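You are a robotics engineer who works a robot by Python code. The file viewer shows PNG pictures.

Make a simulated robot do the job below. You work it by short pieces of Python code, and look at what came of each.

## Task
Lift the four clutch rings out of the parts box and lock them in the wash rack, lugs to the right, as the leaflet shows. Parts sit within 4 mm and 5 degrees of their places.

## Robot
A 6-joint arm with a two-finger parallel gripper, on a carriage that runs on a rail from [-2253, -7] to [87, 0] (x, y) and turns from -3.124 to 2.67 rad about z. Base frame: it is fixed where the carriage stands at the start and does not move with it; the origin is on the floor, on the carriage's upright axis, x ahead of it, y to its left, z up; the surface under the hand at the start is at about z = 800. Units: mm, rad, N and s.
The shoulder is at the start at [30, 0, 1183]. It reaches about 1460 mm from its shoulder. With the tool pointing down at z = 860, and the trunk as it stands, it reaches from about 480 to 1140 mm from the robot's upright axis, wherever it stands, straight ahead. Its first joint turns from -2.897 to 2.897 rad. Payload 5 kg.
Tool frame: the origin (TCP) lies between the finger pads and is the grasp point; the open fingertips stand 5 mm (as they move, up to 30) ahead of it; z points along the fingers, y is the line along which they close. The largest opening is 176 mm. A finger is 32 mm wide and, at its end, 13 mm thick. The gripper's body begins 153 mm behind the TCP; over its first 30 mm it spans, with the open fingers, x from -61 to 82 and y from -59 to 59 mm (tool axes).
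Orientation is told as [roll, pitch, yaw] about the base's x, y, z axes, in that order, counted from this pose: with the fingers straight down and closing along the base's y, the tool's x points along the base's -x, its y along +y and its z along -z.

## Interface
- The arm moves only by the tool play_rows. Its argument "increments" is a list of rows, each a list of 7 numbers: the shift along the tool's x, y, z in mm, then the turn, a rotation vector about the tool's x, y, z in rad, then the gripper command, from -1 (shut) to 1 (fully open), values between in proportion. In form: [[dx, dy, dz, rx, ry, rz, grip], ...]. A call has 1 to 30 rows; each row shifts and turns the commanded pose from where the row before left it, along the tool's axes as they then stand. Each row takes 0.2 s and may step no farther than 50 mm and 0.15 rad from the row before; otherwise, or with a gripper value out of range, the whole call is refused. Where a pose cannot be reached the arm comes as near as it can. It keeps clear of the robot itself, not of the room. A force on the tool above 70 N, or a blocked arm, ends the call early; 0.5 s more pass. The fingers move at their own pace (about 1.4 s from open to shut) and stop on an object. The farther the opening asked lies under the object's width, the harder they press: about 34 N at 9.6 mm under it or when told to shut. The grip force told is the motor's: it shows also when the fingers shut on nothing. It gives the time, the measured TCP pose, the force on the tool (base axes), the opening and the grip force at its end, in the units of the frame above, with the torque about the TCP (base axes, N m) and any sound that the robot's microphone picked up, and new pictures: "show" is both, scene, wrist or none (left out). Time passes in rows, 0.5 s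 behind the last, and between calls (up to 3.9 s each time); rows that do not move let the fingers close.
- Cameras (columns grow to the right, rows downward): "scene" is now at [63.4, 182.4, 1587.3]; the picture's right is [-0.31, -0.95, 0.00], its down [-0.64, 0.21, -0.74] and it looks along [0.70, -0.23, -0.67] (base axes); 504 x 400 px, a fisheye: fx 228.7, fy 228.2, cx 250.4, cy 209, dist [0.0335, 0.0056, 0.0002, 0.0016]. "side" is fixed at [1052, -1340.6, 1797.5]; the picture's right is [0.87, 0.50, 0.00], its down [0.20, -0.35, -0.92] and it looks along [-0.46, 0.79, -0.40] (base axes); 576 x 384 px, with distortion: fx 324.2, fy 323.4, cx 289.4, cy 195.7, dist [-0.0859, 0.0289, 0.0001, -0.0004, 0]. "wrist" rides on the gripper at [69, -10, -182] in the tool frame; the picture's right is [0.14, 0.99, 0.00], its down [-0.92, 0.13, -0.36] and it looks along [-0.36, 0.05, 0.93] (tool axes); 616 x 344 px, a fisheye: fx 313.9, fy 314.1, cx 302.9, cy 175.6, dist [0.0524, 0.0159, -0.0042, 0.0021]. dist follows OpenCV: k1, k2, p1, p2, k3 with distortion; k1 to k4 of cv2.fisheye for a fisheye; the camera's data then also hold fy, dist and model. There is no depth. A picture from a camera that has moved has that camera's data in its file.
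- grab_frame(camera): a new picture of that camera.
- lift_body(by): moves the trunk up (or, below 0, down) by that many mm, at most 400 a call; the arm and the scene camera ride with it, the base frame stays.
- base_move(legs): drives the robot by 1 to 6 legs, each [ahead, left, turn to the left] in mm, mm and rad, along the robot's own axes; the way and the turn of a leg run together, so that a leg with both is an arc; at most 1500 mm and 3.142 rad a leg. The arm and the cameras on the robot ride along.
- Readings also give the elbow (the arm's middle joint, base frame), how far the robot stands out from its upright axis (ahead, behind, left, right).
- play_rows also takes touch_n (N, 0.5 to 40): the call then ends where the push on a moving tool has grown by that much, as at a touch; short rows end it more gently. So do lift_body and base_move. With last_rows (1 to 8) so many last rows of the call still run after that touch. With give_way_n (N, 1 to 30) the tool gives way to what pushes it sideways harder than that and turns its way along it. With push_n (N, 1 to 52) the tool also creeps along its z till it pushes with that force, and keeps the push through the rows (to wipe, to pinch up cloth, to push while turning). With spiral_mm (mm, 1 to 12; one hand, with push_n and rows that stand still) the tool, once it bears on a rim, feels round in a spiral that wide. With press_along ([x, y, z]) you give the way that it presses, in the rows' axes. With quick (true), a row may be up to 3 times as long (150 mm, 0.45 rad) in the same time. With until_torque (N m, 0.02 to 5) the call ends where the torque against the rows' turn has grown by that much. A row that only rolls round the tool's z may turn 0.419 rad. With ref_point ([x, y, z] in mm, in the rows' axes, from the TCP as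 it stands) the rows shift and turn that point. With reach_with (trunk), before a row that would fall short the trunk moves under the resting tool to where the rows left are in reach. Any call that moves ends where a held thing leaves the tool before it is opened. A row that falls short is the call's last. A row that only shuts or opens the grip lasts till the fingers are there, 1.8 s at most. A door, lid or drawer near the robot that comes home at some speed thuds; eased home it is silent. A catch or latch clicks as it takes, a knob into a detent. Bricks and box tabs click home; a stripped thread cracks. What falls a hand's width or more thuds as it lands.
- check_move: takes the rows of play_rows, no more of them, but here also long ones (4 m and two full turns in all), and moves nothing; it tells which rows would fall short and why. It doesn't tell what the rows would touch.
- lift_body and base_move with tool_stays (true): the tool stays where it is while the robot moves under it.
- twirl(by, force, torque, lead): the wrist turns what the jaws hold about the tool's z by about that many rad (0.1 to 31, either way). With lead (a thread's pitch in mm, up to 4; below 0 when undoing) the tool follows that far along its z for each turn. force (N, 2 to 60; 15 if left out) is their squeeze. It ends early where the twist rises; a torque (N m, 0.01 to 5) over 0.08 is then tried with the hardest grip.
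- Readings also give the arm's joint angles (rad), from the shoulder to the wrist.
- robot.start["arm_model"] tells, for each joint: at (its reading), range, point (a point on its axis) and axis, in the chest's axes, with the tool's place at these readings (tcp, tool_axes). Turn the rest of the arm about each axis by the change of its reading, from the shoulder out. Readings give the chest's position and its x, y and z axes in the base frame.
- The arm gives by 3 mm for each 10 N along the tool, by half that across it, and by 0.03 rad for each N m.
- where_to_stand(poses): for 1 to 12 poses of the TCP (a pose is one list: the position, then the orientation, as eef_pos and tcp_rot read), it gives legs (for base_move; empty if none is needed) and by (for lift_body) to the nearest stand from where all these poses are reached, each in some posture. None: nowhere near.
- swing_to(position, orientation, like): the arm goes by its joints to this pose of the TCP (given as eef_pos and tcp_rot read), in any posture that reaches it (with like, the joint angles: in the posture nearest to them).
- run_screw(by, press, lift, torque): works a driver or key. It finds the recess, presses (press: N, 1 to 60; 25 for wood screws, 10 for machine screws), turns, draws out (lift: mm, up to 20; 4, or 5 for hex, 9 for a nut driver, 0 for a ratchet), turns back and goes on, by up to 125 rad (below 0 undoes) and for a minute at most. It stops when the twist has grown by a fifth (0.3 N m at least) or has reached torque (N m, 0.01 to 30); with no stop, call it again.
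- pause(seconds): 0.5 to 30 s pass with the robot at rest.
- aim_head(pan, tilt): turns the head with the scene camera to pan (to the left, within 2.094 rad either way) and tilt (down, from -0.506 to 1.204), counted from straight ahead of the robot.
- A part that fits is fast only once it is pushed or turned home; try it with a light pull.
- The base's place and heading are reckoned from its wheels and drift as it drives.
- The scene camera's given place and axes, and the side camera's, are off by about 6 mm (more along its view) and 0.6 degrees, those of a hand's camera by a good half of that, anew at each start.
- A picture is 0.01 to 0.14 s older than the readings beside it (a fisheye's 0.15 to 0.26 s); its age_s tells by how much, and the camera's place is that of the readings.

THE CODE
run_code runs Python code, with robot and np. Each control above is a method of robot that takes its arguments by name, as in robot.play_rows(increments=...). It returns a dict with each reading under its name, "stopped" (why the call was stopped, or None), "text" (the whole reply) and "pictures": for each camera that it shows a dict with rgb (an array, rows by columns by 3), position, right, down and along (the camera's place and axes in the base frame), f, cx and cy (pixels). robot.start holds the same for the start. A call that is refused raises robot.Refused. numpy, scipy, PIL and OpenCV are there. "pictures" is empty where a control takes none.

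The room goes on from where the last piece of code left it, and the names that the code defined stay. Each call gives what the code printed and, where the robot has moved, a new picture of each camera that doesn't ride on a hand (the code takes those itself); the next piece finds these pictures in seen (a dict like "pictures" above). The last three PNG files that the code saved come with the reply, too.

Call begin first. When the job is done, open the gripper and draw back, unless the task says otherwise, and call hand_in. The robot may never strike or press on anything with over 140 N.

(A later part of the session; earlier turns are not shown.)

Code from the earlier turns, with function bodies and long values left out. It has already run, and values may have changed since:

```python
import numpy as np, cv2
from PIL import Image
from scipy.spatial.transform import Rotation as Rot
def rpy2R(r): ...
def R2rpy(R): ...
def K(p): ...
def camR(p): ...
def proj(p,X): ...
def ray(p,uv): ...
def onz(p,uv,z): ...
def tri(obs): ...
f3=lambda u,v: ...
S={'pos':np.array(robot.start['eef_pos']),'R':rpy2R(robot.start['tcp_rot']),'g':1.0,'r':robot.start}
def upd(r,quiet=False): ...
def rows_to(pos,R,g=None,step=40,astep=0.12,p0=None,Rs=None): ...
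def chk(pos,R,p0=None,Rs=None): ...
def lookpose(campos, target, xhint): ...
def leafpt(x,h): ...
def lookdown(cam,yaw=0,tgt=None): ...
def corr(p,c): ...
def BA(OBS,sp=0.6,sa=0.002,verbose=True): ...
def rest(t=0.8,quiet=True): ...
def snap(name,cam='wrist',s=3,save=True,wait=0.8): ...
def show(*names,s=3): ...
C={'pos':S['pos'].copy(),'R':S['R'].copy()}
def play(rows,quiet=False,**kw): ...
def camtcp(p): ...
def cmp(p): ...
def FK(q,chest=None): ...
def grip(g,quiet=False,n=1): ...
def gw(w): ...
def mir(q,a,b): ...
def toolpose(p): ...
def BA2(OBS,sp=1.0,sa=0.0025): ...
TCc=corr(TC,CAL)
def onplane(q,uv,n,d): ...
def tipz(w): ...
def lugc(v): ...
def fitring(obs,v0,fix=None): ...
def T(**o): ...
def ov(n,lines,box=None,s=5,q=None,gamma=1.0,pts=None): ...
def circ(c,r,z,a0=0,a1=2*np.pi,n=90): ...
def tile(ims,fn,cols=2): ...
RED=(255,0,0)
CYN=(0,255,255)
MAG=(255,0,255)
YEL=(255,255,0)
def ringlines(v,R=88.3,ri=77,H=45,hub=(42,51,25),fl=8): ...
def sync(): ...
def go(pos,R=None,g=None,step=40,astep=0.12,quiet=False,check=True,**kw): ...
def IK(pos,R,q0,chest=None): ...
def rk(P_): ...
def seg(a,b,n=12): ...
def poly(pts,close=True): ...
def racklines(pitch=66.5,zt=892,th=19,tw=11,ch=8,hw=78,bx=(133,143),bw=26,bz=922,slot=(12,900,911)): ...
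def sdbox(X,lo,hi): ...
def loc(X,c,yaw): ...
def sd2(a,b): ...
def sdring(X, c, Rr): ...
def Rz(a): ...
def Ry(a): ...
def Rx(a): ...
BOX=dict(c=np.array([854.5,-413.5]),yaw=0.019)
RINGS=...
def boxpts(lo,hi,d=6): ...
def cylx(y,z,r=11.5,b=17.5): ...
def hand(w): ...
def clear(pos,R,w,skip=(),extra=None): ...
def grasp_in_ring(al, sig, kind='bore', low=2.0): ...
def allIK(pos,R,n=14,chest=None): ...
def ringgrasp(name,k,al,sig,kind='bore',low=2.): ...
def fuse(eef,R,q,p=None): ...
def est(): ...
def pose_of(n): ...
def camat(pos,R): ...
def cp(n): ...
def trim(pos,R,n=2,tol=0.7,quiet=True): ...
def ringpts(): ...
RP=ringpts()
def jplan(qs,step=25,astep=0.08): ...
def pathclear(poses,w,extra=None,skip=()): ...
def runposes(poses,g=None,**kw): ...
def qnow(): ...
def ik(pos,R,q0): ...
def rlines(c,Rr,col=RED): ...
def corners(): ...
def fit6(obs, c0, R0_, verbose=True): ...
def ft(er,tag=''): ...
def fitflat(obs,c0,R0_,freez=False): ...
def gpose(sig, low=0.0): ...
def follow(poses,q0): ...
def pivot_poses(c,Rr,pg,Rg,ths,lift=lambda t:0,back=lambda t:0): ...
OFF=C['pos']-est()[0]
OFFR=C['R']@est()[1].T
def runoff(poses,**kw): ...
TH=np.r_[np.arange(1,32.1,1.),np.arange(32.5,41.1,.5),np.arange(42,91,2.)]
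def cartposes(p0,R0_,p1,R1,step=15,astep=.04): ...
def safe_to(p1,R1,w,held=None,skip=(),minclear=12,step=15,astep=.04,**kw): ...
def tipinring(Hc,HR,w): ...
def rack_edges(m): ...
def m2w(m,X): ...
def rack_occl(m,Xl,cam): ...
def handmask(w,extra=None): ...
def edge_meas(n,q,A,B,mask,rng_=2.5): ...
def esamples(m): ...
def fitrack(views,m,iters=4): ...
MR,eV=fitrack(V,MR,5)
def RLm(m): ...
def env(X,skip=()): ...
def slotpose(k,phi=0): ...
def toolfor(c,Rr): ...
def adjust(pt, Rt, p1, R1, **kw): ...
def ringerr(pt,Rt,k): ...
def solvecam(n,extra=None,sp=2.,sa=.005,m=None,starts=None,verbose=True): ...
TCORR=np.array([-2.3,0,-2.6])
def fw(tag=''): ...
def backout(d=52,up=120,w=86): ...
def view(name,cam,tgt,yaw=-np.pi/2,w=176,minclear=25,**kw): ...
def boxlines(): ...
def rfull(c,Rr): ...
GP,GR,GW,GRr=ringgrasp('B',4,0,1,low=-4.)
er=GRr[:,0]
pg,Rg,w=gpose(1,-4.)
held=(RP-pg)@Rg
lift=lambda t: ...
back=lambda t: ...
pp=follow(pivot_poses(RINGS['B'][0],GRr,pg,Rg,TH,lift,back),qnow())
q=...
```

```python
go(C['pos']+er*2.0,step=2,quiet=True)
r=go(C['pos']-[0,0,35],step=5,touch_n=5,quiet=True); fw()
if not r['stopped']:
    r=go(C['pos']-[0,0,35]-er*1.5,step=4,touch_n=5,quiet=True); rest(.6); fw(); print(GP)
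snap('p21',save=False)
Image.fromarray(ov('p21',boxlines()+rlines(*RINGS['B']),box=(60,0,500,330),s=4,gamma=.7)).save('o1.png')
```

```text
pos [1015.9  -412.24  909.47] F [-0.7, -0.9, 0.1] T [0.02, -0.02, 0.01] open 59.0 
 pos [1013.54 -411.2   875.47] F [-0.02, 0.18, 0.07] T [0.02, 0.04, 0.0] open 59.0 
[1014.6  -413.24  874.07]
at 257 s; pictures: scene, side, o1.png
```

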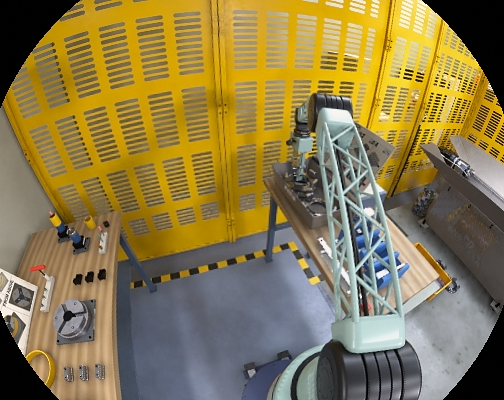

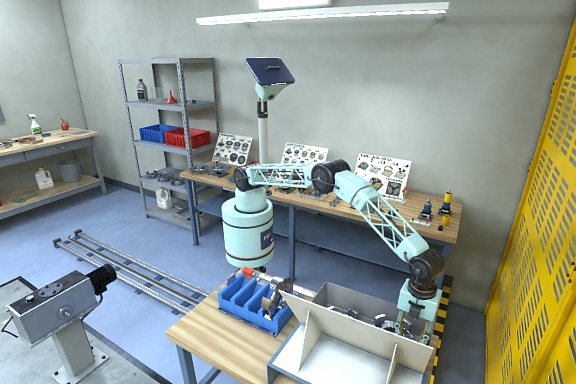

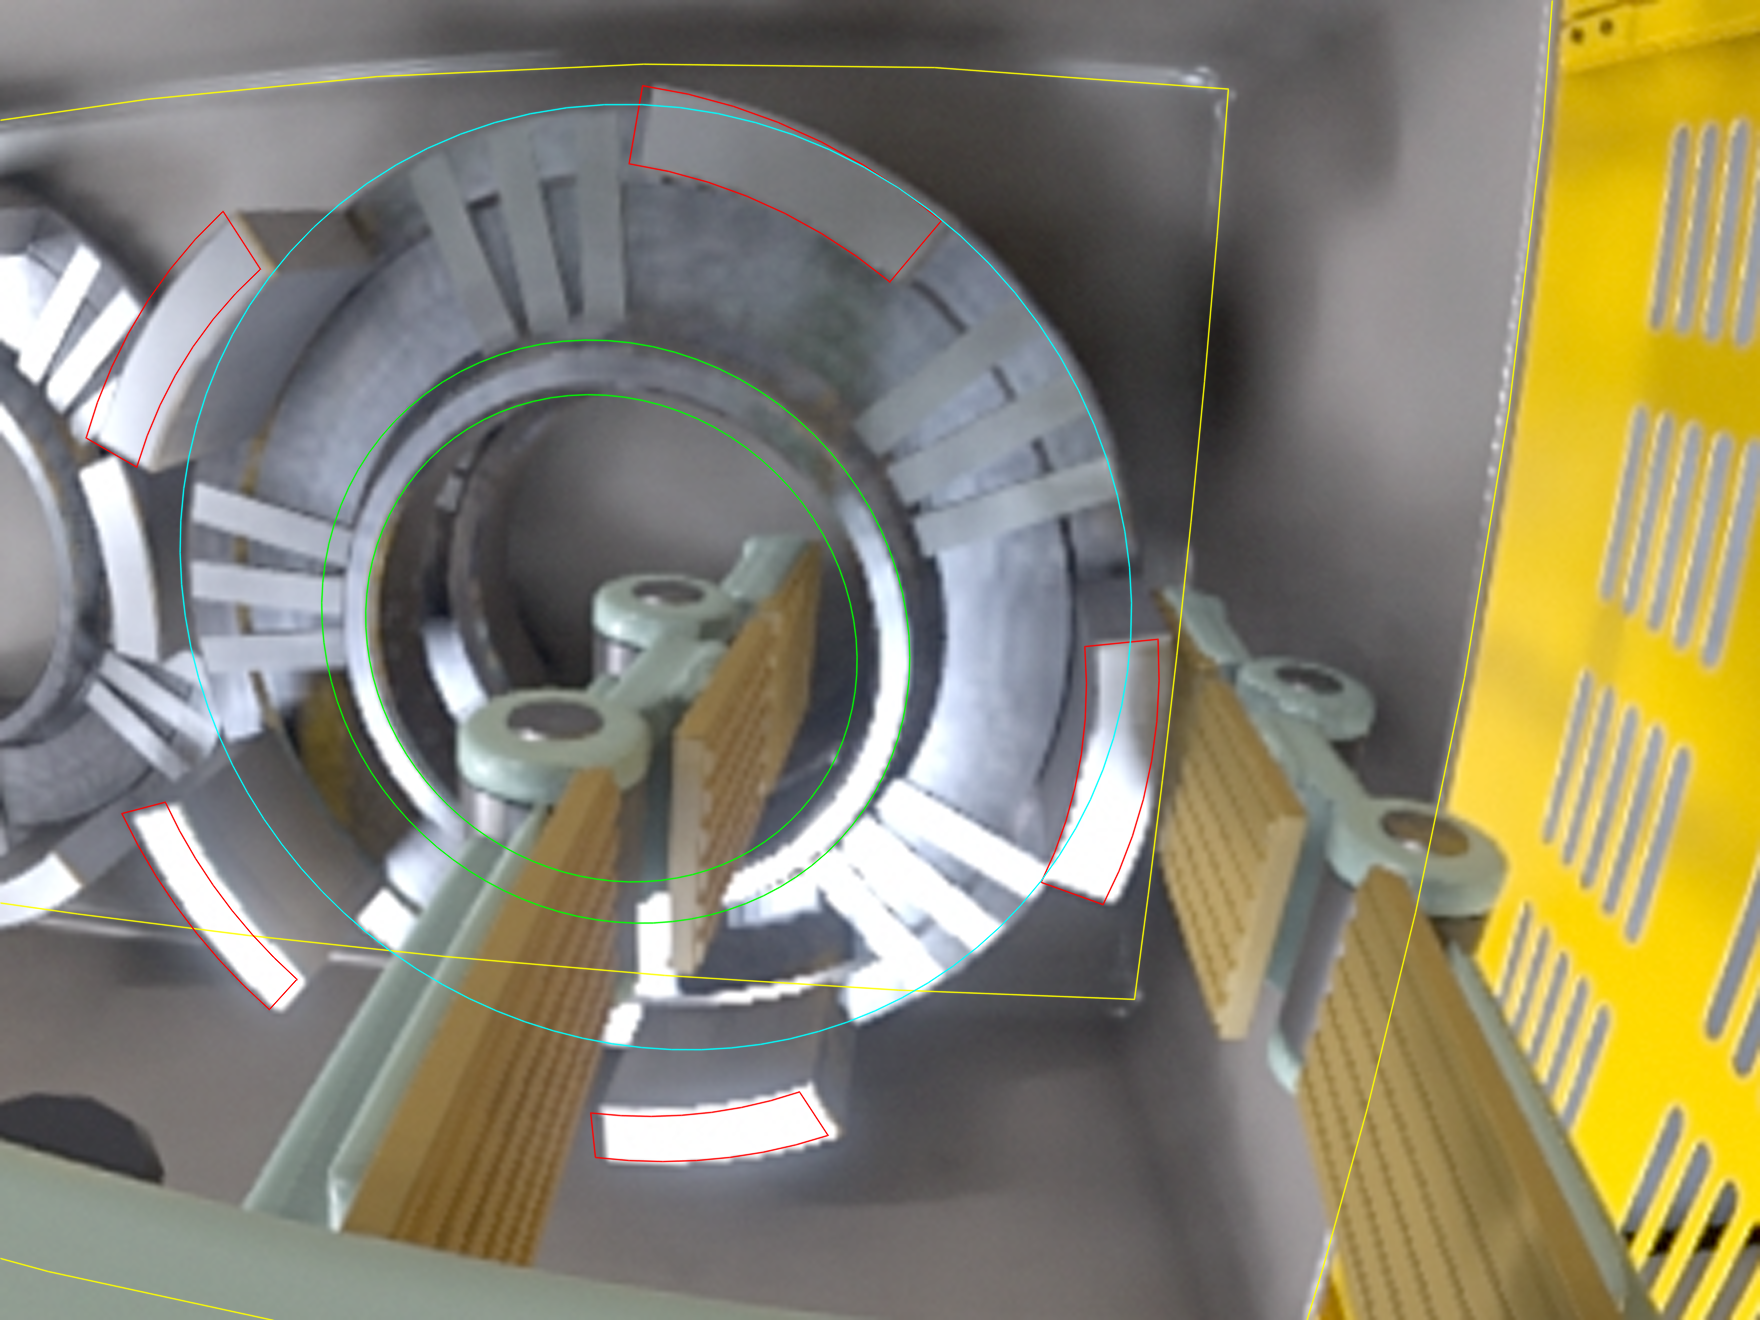

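```python
go(C['pos']+er*2+[0,-1.8,-1],g=gw(55),step=1,quiet=True,check=False); rest(.6); fw()
GCMD=(C['pos'].copy(),C['R'].copy())
def setoff(GP,GR):
    global OFF,OFFR
    OFF=C['pos']-GP; OFFR=C['R']@GR.T; print('OFF',OFF,Rot.from_matrix(OFFR).as_rotvec()*1e3)
setoff(GP,GR)
grip(-1,True); rest(.6); ft(er,'closed'); snap('p22',save=False,wait=0)
pp=follow(pivot_poses(RINGS['B'][0],GRr,pg,Rg,TH,lift,back),qnow())
runoff(pp[:10]); rest(.6); ft(er,'10deg')
runoff(pp[10:21]); rest(.6); ft(er,'21deg')
runoff(pp[21:32]); rest(.6); ft(er,'32deg'); snap('p23',wait=0)
```

```text
pos [1014.63 -414.14  874.02] F [-0.16, -0.11, 0.12] T [0.0, -0.03, 0.01] open 55.5 
OFF [-1.34 -1.62  0.22] [ 1.29 -5.76 -3.63]
closed z 874.4 Fr 4.0 Ft -0.5 Fz -0.0 Tr 0.09 Tt -0.01 Tz 0.36 open 48.7 
t 262.7 pos [1007.3, -413.6, 900.4] rot [0.176, 0.0, -1.643] F [-2.3, 0.6, -13.8] T [0.03, -0.03, 0.01] open 48.6 gf 34.0 stop None
    {'joint angles': [0.421, 1.07, 0.0, 1.098, 0.084, 0.81, 1.171], "joints allow a turn about the tool's z of": [1.745, -4.189]}
10deg z 902.0 Fr -3.1 Ft 0.2 Fz -13.4 Tr 0.01 Tt -0.12 Tz -0.01 open 48.8 
t 265.8 pos [993.1, -415.8, 926.9] rot [0.37, 0.004, -1.648] F [-2.2, 0.6, -15.4] T [0.1, -0.09, -0.07] open 48.8 gf 33.2 stop None
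    {'joint angles': [0.449, 0.958, 0.0, 1.347, 0.278, 0.508, 0.979], "joints allow a turn about the tool's z of": [1.92, -4.014]}
21deg z 928.0 Fr -3.2 Ft 0.9 Fz -14.3 Tr 0.05 Tt -0.17 Tz -0.11 open 48.8 
t 269.1 pos [976.5, -412.3, 949.4] rot [0.555, 0.004, -1.638] F [-3.5, -1.3, -15.7] T [0.02, -0.33, 0.08] open 48.8 gf 33.4 stop None
    {'joint angles': [0.48, 0.881, 0.0, 1.555, 0.864, 0.286, 0.374], "joints allow a turn about the tool's z of": [2.618, -3.316]}
32deg z 950.4 Fr -4.2 Ft 0.4 Fz -14.4 Tr -0.06 Tt -0.45 Tz -0.02 open 48.8
at 270 s; pictures: scene, side, p23.png
```

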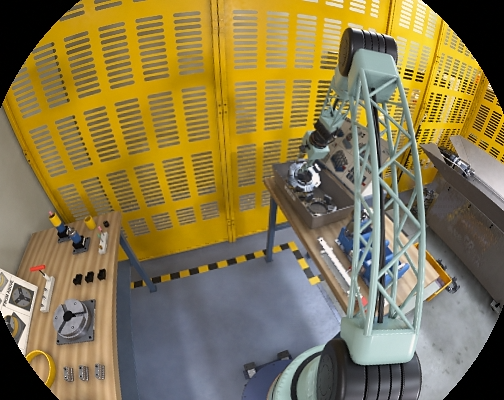

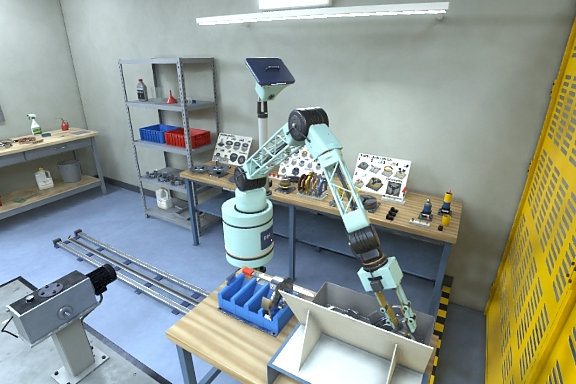

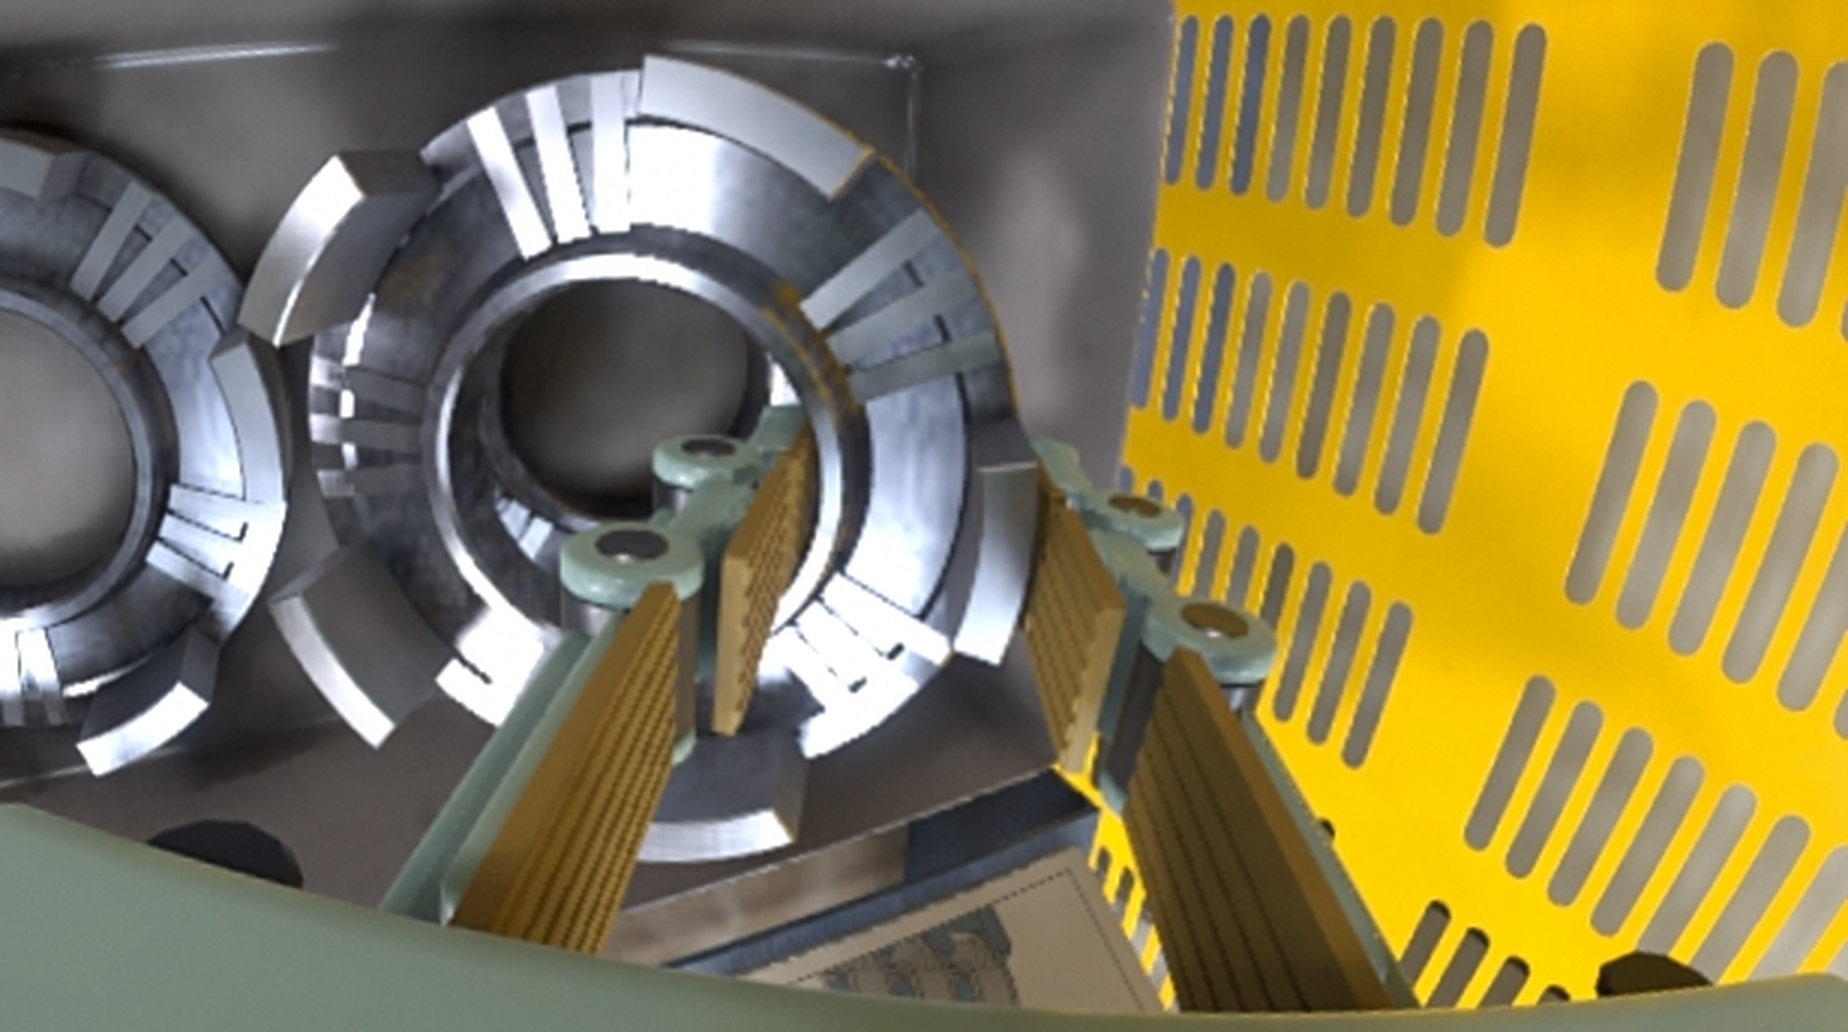

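```python
runoff(pp[32:50]); rest(.6); ft(er,'41deg')
assert S['r']['mean force'][2]<-17
runoff(pp[50:]); rest(.6); ft(er,'90deg')
RINGS.pop('B')
def carry(k,dz=125):
    c,Rr=slotpose(k); p0,R0_=est()
    safe_to(np.r_[p0[0]-20,(p0[1]-477)/2,1190],Rr@Rg,49,held,quiet=True) if False else safe_to(np.r_[p0[0]-20,(p0[1]-477)/2,1190],Rr@Rg,49,held)
    safe_to(np.r_[(c+Rr@pg)[:2],1190],Rr@Rg,49,held,step=20)
    safe_to(c+Rr@pg+[0,0,dz],Rr@Rg,49,held); rest(.8,False)
carry(2); snap('p24',wait=0)
```

```text
t 274.5 pos [960.1, -411.5, 1010.5] rot [0.71, 0.001, -1.644] F [-0.5, 0.7, -19.4] T [-0.07, -0.78, -0.02] open 48.8 gf 32.9 stop None
    {'joint angles': [0.506, 0.789, 0.0, 1.698, 1.593, 0.279, -0.36], "joints allow a turn about the tool's z of": [3.491, -2.618]}
41deg z 1011.2 Fr 0.2 Ft 0.0 Fz -19.3 Tr 0.00 Tt -0.76 Tz 0.01 open 48.8 
t 280.4 pos [835.5, -401.1, 1090.4] rot [1.54, 0.007, -1.645] F [0.2, -0.5, -20.1] T [-0.02, 0.23, 0.02] open 48.8 gf 32.6 stop None
    {'joint angles': [0.674, 0.869, 0.0, 2.199, 2.538, 1.48, -1.522], "joints allow a turn about the tool's z of": [4.538, -1.396]}
90deg z 1092.0 Fr 0.3 Ft -0.4 Fz -19.7 Tr -0.01 Tt 0.22 Tz 0.03 open 48.8 
 path n 11 min clear ((64.3, 'b:S1'), 0) tcp lo [ 815.73 -438.78 1097.48] hi [ 834.62 -402.68 1190.  ]
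t 283.7 pos [813.5, -439.0, 1188.9] rot [1.598, -0.011, -1.57] F [-0.2, 0.5, -20.0] T [0.02, 0.3, -0.03] open 48.8 gf 33.4 stop None
    {'joint angles': [0.771, 0.752, 0.0, 2.157, 2.361, 1.433, -1.421], "joints allow a turn about the tool's z of": [4.363, -1.571]}
 path n 23 min clear ((43.9, 'x:S1'), 17) tcp lo [ 434.19 -477.38 1189.64] hi [ 805.24 -438.57 1190.  ]
t 289.6 pos [436.3, -481.2, 1193.2] rot [1.574, 0.004, -1.566] F [-1.0, -0.5, -19.1] T [-0.05, 0.34, -0.02] open 48.8 gf 33.0 stop None
    {'joint angles': [1.419, 0.675, 0.0, 2.461, 1.717, 1.576, -1.564], "joints allow a turn about the tool's z of": [4.538, -1.396]}
 path n 10 min clear ((22.7, 'x:S1'), 4) tcp lo [ 434.19 -480.13 1095.19] hi [ 437.1  -477.38 1188.13]
t 292.8 pos [432.9, -478.9, 1095.8] rot [1.572, 0.001, -1.57] F [0.1, 0.7, -19.3] T [0.01, 0.31, -0.04] open 48.8 gf 32.8 stop None
    {'joint angles': [1.424, 0.874, 0.0, 2.457, 1.714, 1.6, -1.756], "joints allow a turn about the tool's z of": [4.712, -1.222]}
t 293.6 pos [432.8, -479.0, 1095.7] rot [1.572, 0.003, -1.568] F [0.4, -0.7, -19.6] T [0.01, 0.33, 0.01] open 48.8 gf 32.9 stop None
    {'mean force': [-0.02, 0.41, -19.66], 'joint angles': [1.424, 0.874, 0.0, 2.456, 1.712, 1.6, -1.756]}
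at 294 s; pictures: scene, side, p24.png
```

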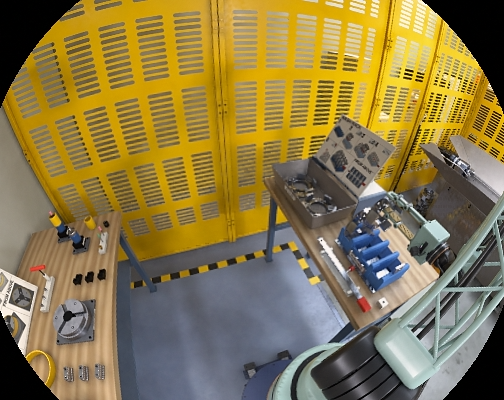

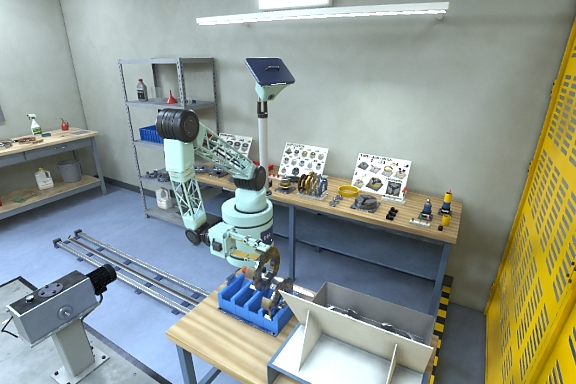

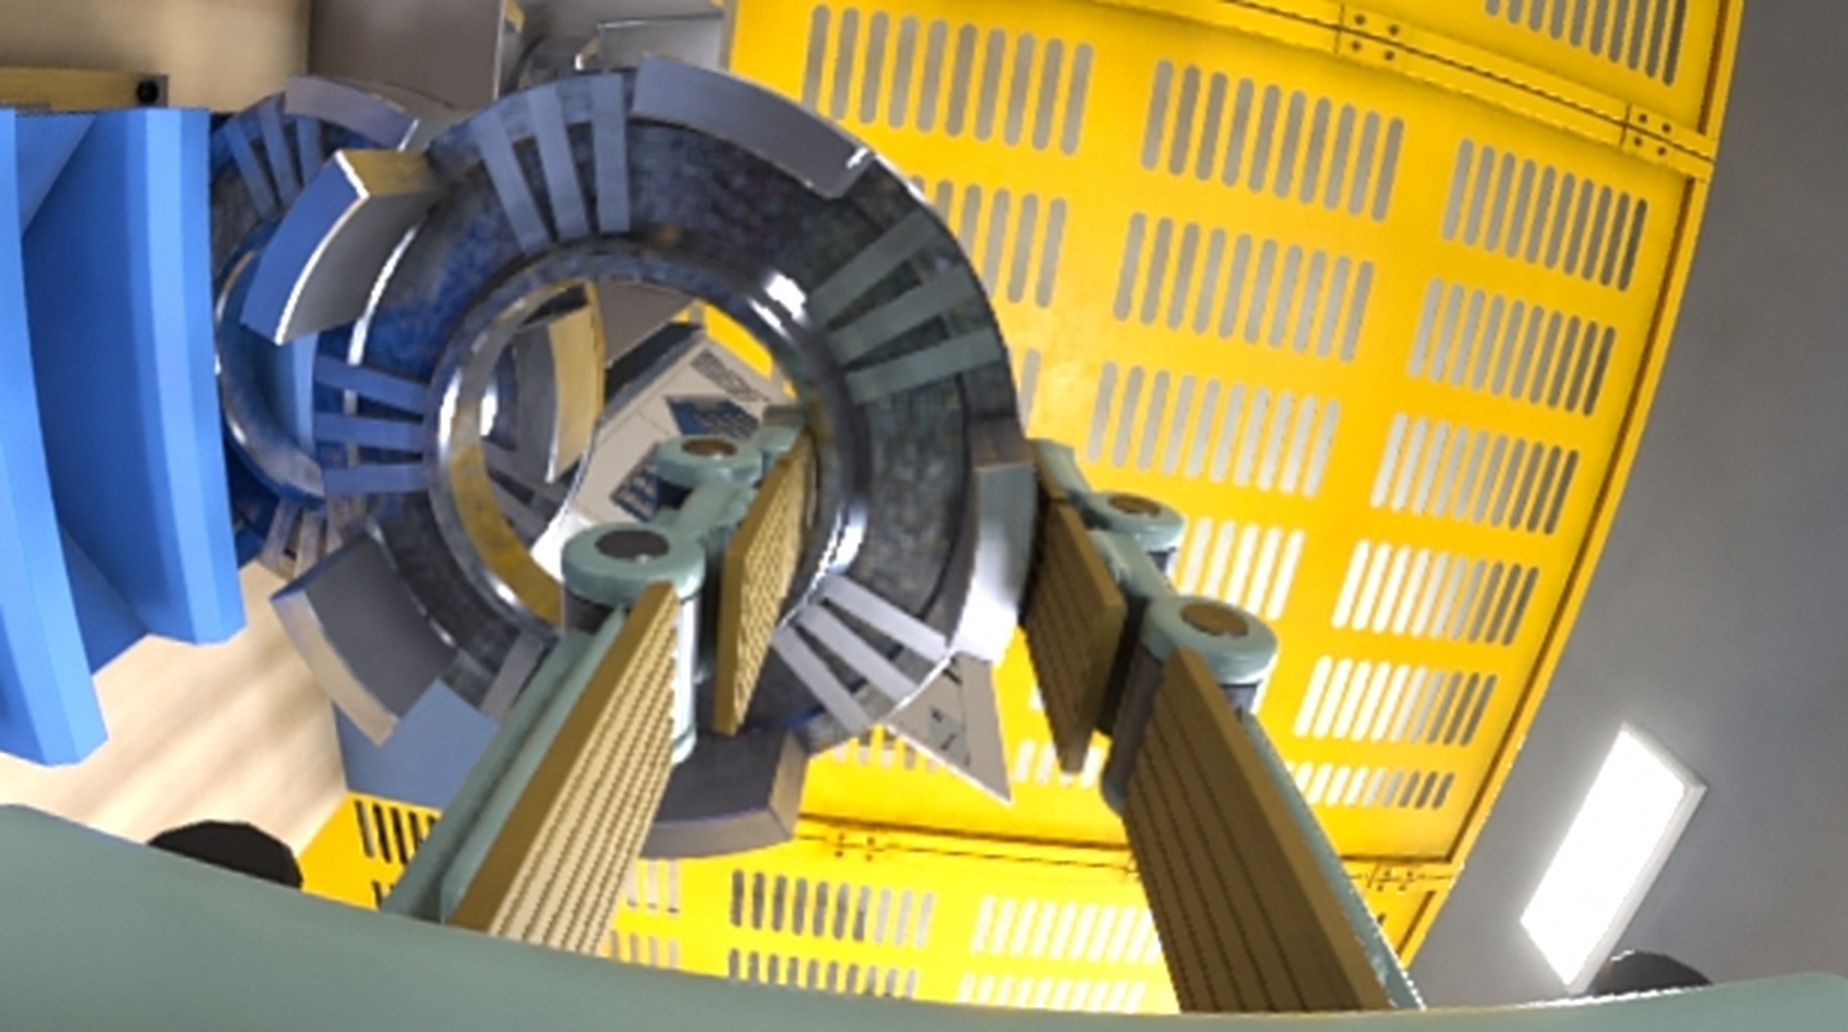

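```python
Hc,HR=fit6([(TCc,[(644,56),(868,149),(633,113),(337,151),(239,321),(364,195),(277,342),(270,601),(381,746),(303,590),(397,722),(788,843),(771,811),(1033,464),(994,663),(976,468),(951,651)])],-Rg.T@pg,Rg.T)
print(tipinring(Hc,HR,49)); held=RP@HR.T+Hc
c,Rr=slotpose(2)
for dz in(10,15,20,25,30): p,Rt=toolfor(c+[0,0,dz],Rr); print(dz,clear(p,Rt,49)[:2],clear(p,Rt,49+2*dz+8)[:2])
q,pt,Rt=solvecam('p24',held); ringerr(pt,Rt,2)
p1,R1=toolfor(c+[0,0,82],Rr); adjust(pt,Rt,p1,R1,step=8,astep=.02,quiet=True)
snap('p25',save=False,wait=1.2); q,pt,Rt=solvecam('p25',held); ringerr(pt,Rt,2)
Image.fromarray(ov('p25',RLm(MR)+rlines(pt+Rt@Hc,Rt@HR,MAG),q=q,box=(0,0,380,320),s=3,gamma=.8)).save('o1.png')
```

```text
fit d [ 0.14 -1.01  2.68] rot(ring axes) deg [-0.14 -1.31  0.55] rms 0.59 max 1.36
[[ 40.   -16.52  -2.27]
 [ 40.31  15.47  -2.2 ]
 [ 88.98 -17.    -3.39]
 [ 89.29  15.    -3.31]]
10 [(3.4, 'b:brk'), (8.8, 'f:brk')] [(3.4, 'b:brk'), (8.8, 'f:brk')]
15 [(8.4, 'b:brk'), (13.6, 'f:brk')] [(8.4, 'b:brk'), (13.6, 'f:brk')]
20 [(13.4, 'b:brk'), (18.5, 'f:brk')] [(13.4, 'b:brk'), (18.5, 'f:brk')]
25 [(18.4, 'b:brk'), (23.5, 'f:brk')] [(18.4, 'b:brk'), (22.6, 'f:brk')]
30 [(23.1, 'f:S1'), (23.4, 'b:brk')] [(23.4, 'b:brk'), (26.3, 'f:brk')]
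p24 score 77 n 94 med 0.15 tool corr [-2.34  0.14 -3.67] [ 2.41  1.78 -3.72]
ring centre err [  0.22   1.01 121.7 ] rot deg [-0.36 -1.27 -0.31]
p25 score 73 n 86 med 0.22 tool corr [-2.14  0.4  -3.1 ] [ 1.72  2.85 -1.72]
ring centre err [ 0.67  0.08 80.22] rot deg [-0.03 -0.06 -0.14]
at 296 s; pictures: scene, side, o1.png
```

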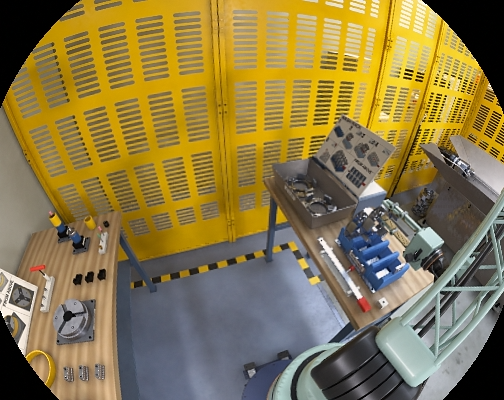

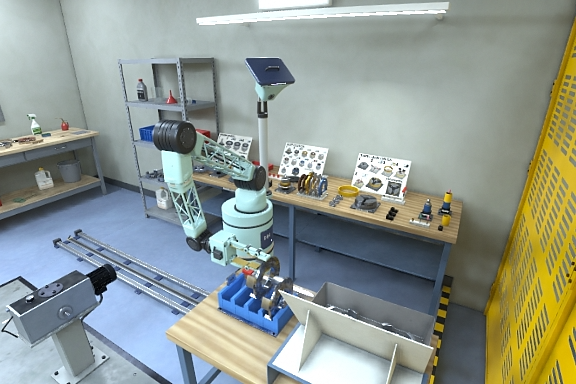

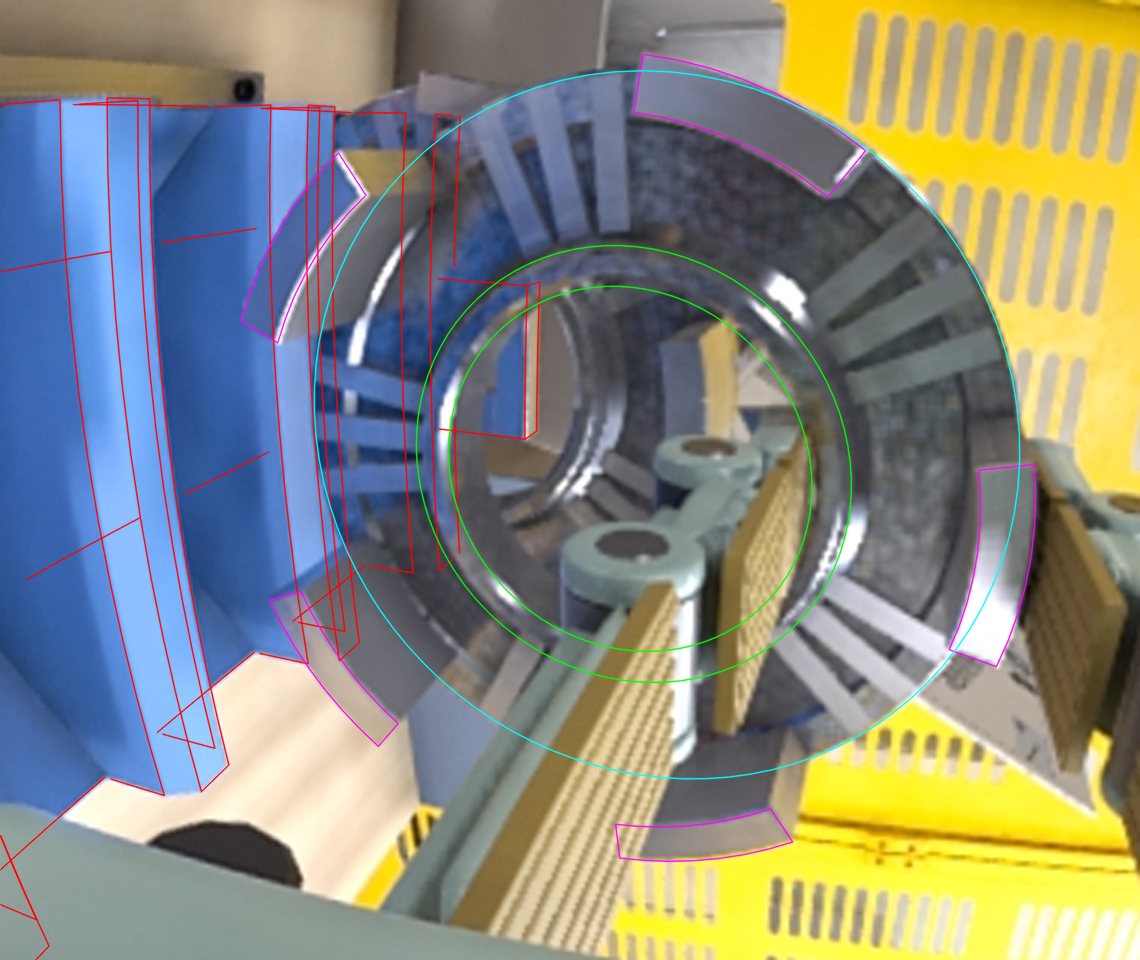

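```python
p1,R1=toolfor(c+[0,0,78],Rr); adjust(pt,Rt,p1,R1,step=3,quiet=True)
for dz in(20,20,20):
    r=go(C['pos']-[0,0,dz],step=3,touch_n=8,quiet=True); rest(.6); fw()
    if r['stopped']: break
snap('p26',save=False,wait=.3); q,pt,Rt=solvecam('p26',held); ringerr(pt,Rt,2)
assert not r['stopped']
for ws in([50,54,58,62],[66,70,74],[78,82],[86,90],[94]):
    play([[0,0,.12,0,0,0,gw(w_)] for w_ in ws],quiet=True); rest(.6); fw()
snap('p27',wait=0)
RINGS['S2']=slotpose(2)
p,Rt=est(); p=p+TCORR*[1,1,.6]
for d in([0,0,0],[-15,0,0],[-30,0,1],[-34,0,20],[-56,0,24],[-60,0,80]): print(d,clear(p+d,Rt,94)[:3])
```

```text
pos [ 434.42 -478.29 1034.09] F [-0.06, -0.14, -19.52] T [0.0, 0.28, -0.02] open 48.8 
 pos [ 433.22 -478.37 1013.22] F [0.65, 0.1, -19.63] T [-0.01, 0.27, -0.03] open 48.8 
 pos [ 434.72 -478.48  992.68] F [0.23, 0.23, -19.29] T [-0.02, 0.28, 0.02] open 48.8 
Traceback (most recent call last):
  File "code54", line 6, in <module>
    snap('p26',save=False,wait=.3); q,pt,Rt=solvecam('p26',held); ringerr(pt,Rt,2)
    ~~~~^^^^^^^^^^^^^^^^^^^^^^^^^^
  File "code11", line 4, in snap
    if wait: rest(wait)
             ~~~~^^^^^^
  File "code11", line 2, in rest
    def rest(t=0.8,quiet=True): return upd(robot.pause(seconds=t),quiet)
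                                           ~~~~~~~~~~~^^^^^^^^^^^
Refused: 0.3 is not a number from 0.5 to 30
at 304 s; pictures: scene, side
```

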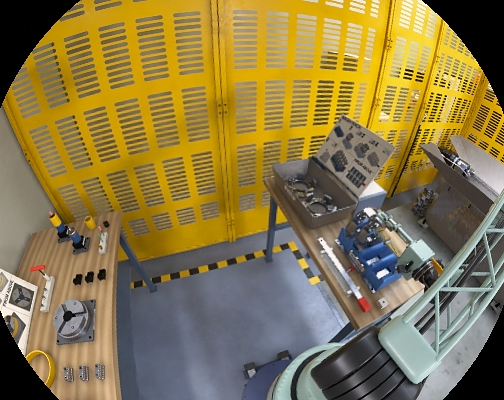

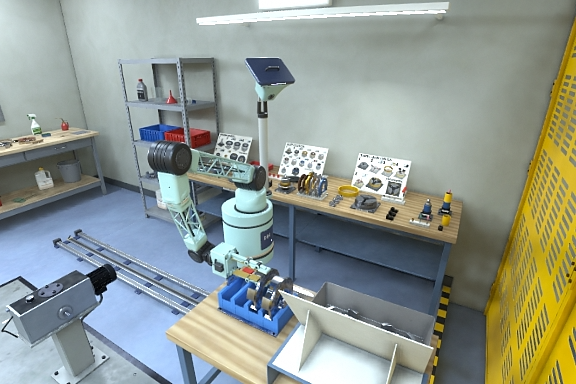

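```python
snap('p26',save=False,wait=.5); q,pt,Rt=solvecam('p26',held); ringerr(pt,Rt,2)
for ws in([50,54,58,62],[66,70,74],[78,82],[86,90],[94]):
    play([[0,0,.12,0,0,0,gw(w_)] for w_ in ws],quiet=True); rest(.6); fw()
snap('p27',wait=0)
RINGS['S2']=slotpose(2)
p,Rt=est(); p=p+TCORR*[1,1,.6]
for d in([0,0,0],[-15,0,0],[-30,0,1],[-34,0,20],[-56,0,24],[-60,0,80]): print(d,clear(p+d,Rt,94)[:3])
```

```text
p26 score 52 n 66 med 0.21 tool corr [-3.49  0.95 -1.62] [ 1.47  1.55 -0.81]
ring centre err [-1.69  0.65 19.82] rot deg [-0.02 -0.1  -0.06]
 pos [ 435.3  -478.44  990.28] F [-0.24, 0.3, -19.53] T [0.01, 0.25, 0.01] open 65.0 
 pos [ 435.07 -478.34  990.23] F [1.2, 0.35, -20.03] T [-0.05, 0.1, 0.06] open 76.3 
 pos [ 434.14 -478.16  992.07] F [1.87, -0.65, -5.35] T [-0.01, -0.03, -0.01] open 83.4 
 pos [ 434.74 -477.22  993.45] F [-0.32, 0.14, -0.23] T [-0.01, 0.0, -0.01] open 89.7 
 pos [ 434.69 -477.59  992.44] F [0.1, -0.01, -0.25] T [0.0, 0.01, -0.01] open 93.7 
[0, 0, 0] [(1.8, 'f:S2'), (11.9, 'b:brk'), (17.0, 'f:brk')]
[-15, 0, 0] [(2.0, 'f:S2'), (11.7, 'b:brk'), (13.4, 'f:brk')]
[-30, 0, 1] [(9.5, 'f:S2'), (10.5, 'f:brk'), (17.8, 'b:brk')]
[-34, 0, 20] [(13.6, 'f:S2'), (27.4, 'f:brk'), (35.7, 'b:brk')]
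[-56, 0, 24] [(19.7, 'f:S2'), (25.3, 'f:brk'), (51.6, 'f:rack')]
[-60, 0, 80] [(23.8, 'f:S2'), (78.5, 'f:brk'), (87.8, 'f:S1')]
at 316 s; pictures: scene, side, p27.png
```

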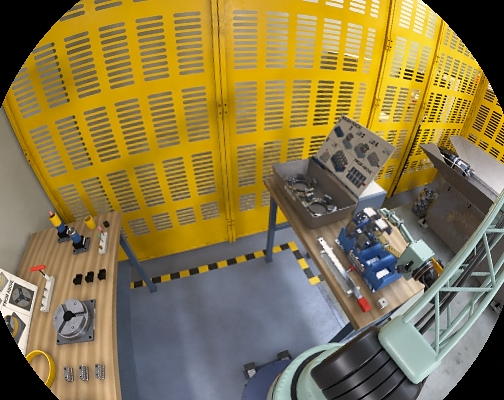

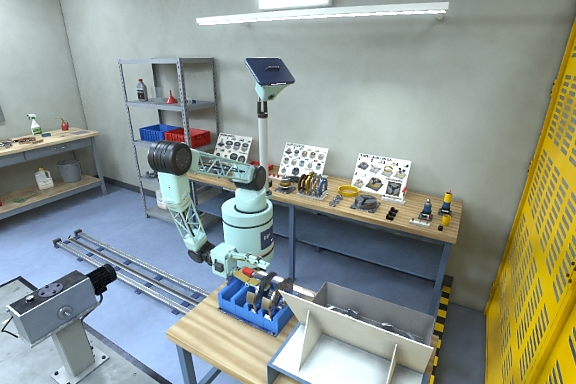

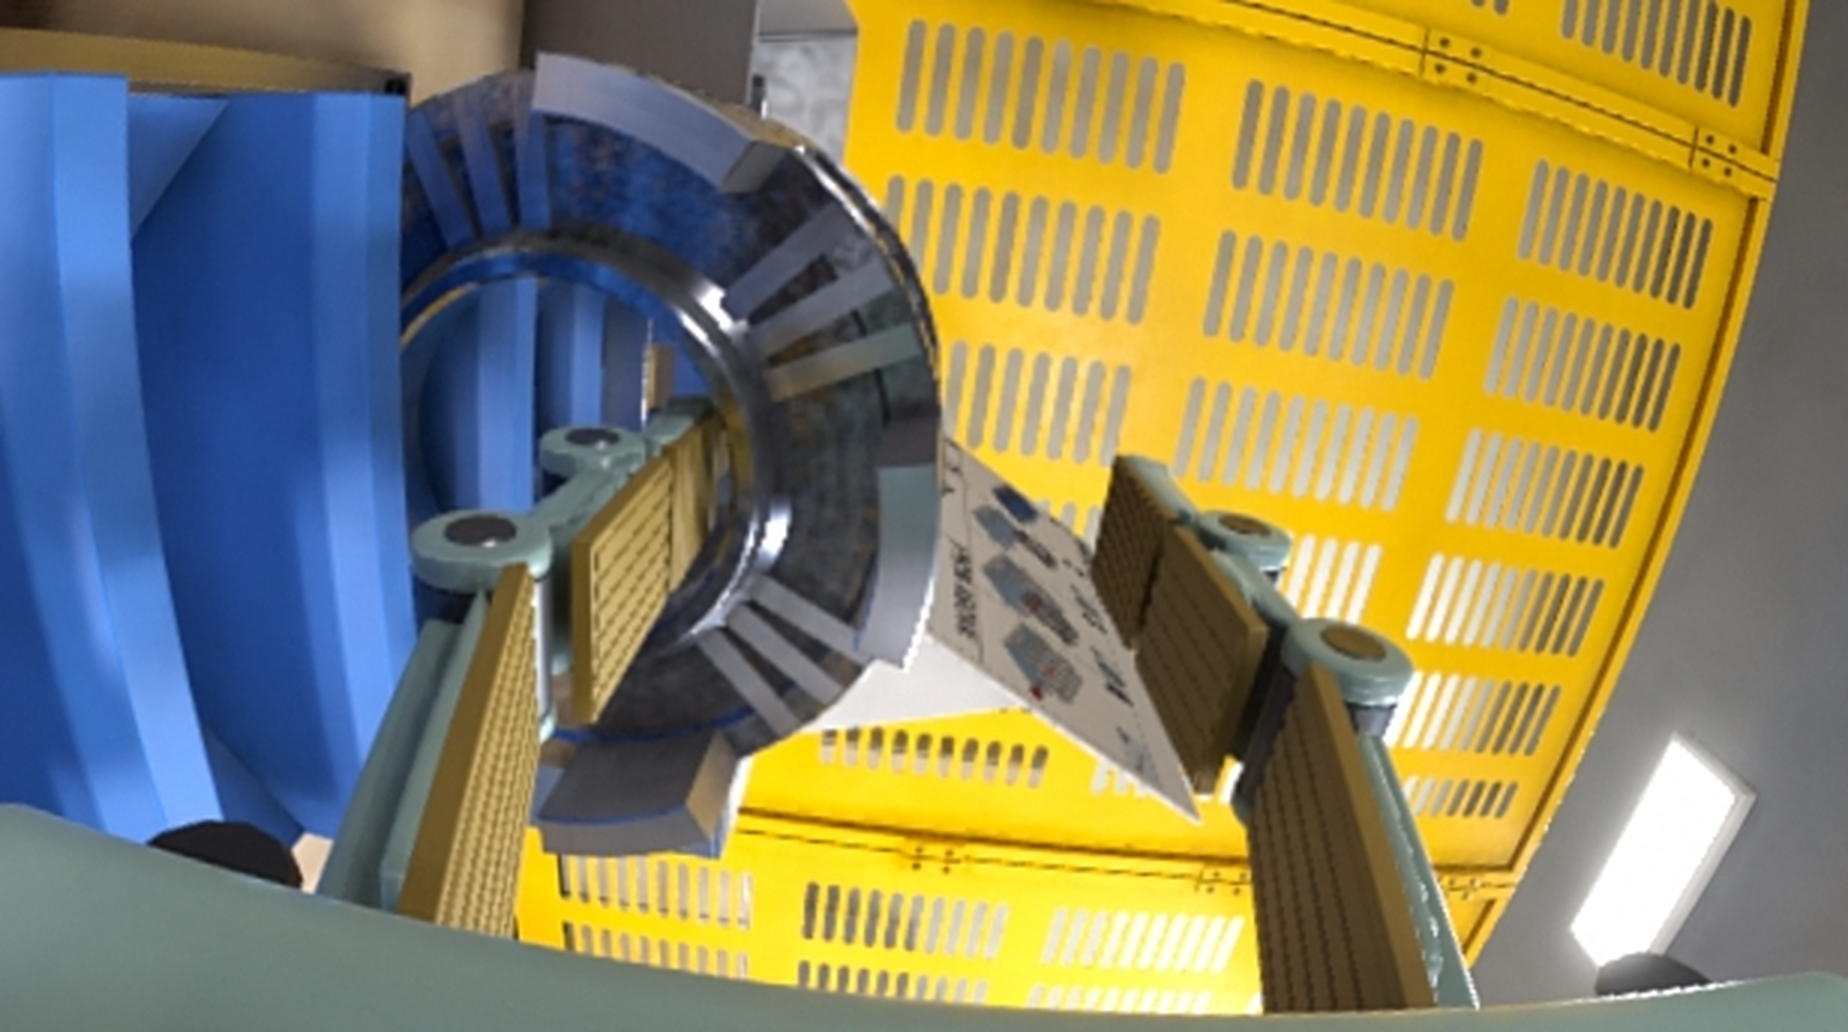

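```python
ZC=908.; RINGS['S1']=slotpose(1); RINGS['S2']=slotpose(2)
def relmoves(ds,step=8,touch=6):
    p0=C['pos'].copy()
    for d in ds:
        r=go(p0+d,step=step,touch_n=touch,quiet=True); fw()
        if r['stopped']: raise RuntimeError(r['stopped'])
relmoves([[-30,0,0],[-35,0,18],[-58,0,22]])
go(C['pos']+[-4,0,100],step=25,quiet=True)
view('v4',[440,-440,1270],[450,-470,900])
view('v5',[850,-400,1220],[850,-420,830])
view('v6',[950,-400,1190],[950,-420,830],w=176)
```

```text
pos [ 403.62 -479.83  993.47] F [0.3, 0.0, -0.6] T [-0.03, 0.0, -0.01] open 93.7 
 pos [ 400.15 -478.35 1011.03] F [0.4, 0.1, 0.1] T [0.06, 0.04, 0.04] open 93.7 
 pos [ 377.76 -476.92 1015.88] F [0.3, -0.1, -0.5] T [0.0, -0.01, -0.01] open 93.7 
 path n 21 min clear ((47.0, 'f:S2'), 0) tcp lo [ 374.4  -479.23 1074.58] hi [ 444.97 -452.6  1114.66]
t 326.2 pos [447.2, -451.2, 1072.5] rot [-0.021, 0.283, -1.565] F [-0.2, 0.4, 0.3] T [-0.05, -0.03, 0.0] open 176.0 gf 0.0 stop None
    {'joint angles': [0.911, 0.511, 0.0, 1.943, 0.192, 0.937, 0.518], "joints allow a turn about the tool's z of": [2.443, -3.491]}
 path n 15 min clear ((52.3, 'f:S1'), 6) tcp lo [ 462.88 -448.94 1024.23] hi [ 849.69 -406.8  1071.41]
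t 330.9 pos [844.5, -408.7, 1022.5] rot [-0.056, 0.319, -1.566] F [-0.2, 0.1, -0.1] T [0.02, -0.02, -0.01] open 176.0 gf 0.0 stop None
    {'joint angles': [0.552, 0.932, 0.0, 1.161, 0.251, 1.278, 0.906], "joints allow a turn about the tool's z of": [2.094, -3.84]}
 path n 7 min clear ((77.3, 'f:box'), 6) tcp lo [ 855.01 -407.98  994.26] hi [ 949.69 -407.64 1019.96]
t 334.0 pos [952.1, -406.6, 992.8] rot [-0.059, 0.315, -1.573] F [0.5, 0.0, -0.9] T [-0.03, 0.03, 0.0] open 176.0 gf 0.0 stop None
    {'joint angles': [0.497, 1.143, 0.0, 0.742, 0.248, 1.466, 1.016], "joints allow a turn about the tool's z of": [1.92, -4.014]}
at 335 s; pictures: scene, side, v4.png, v5.png, v6.png
```

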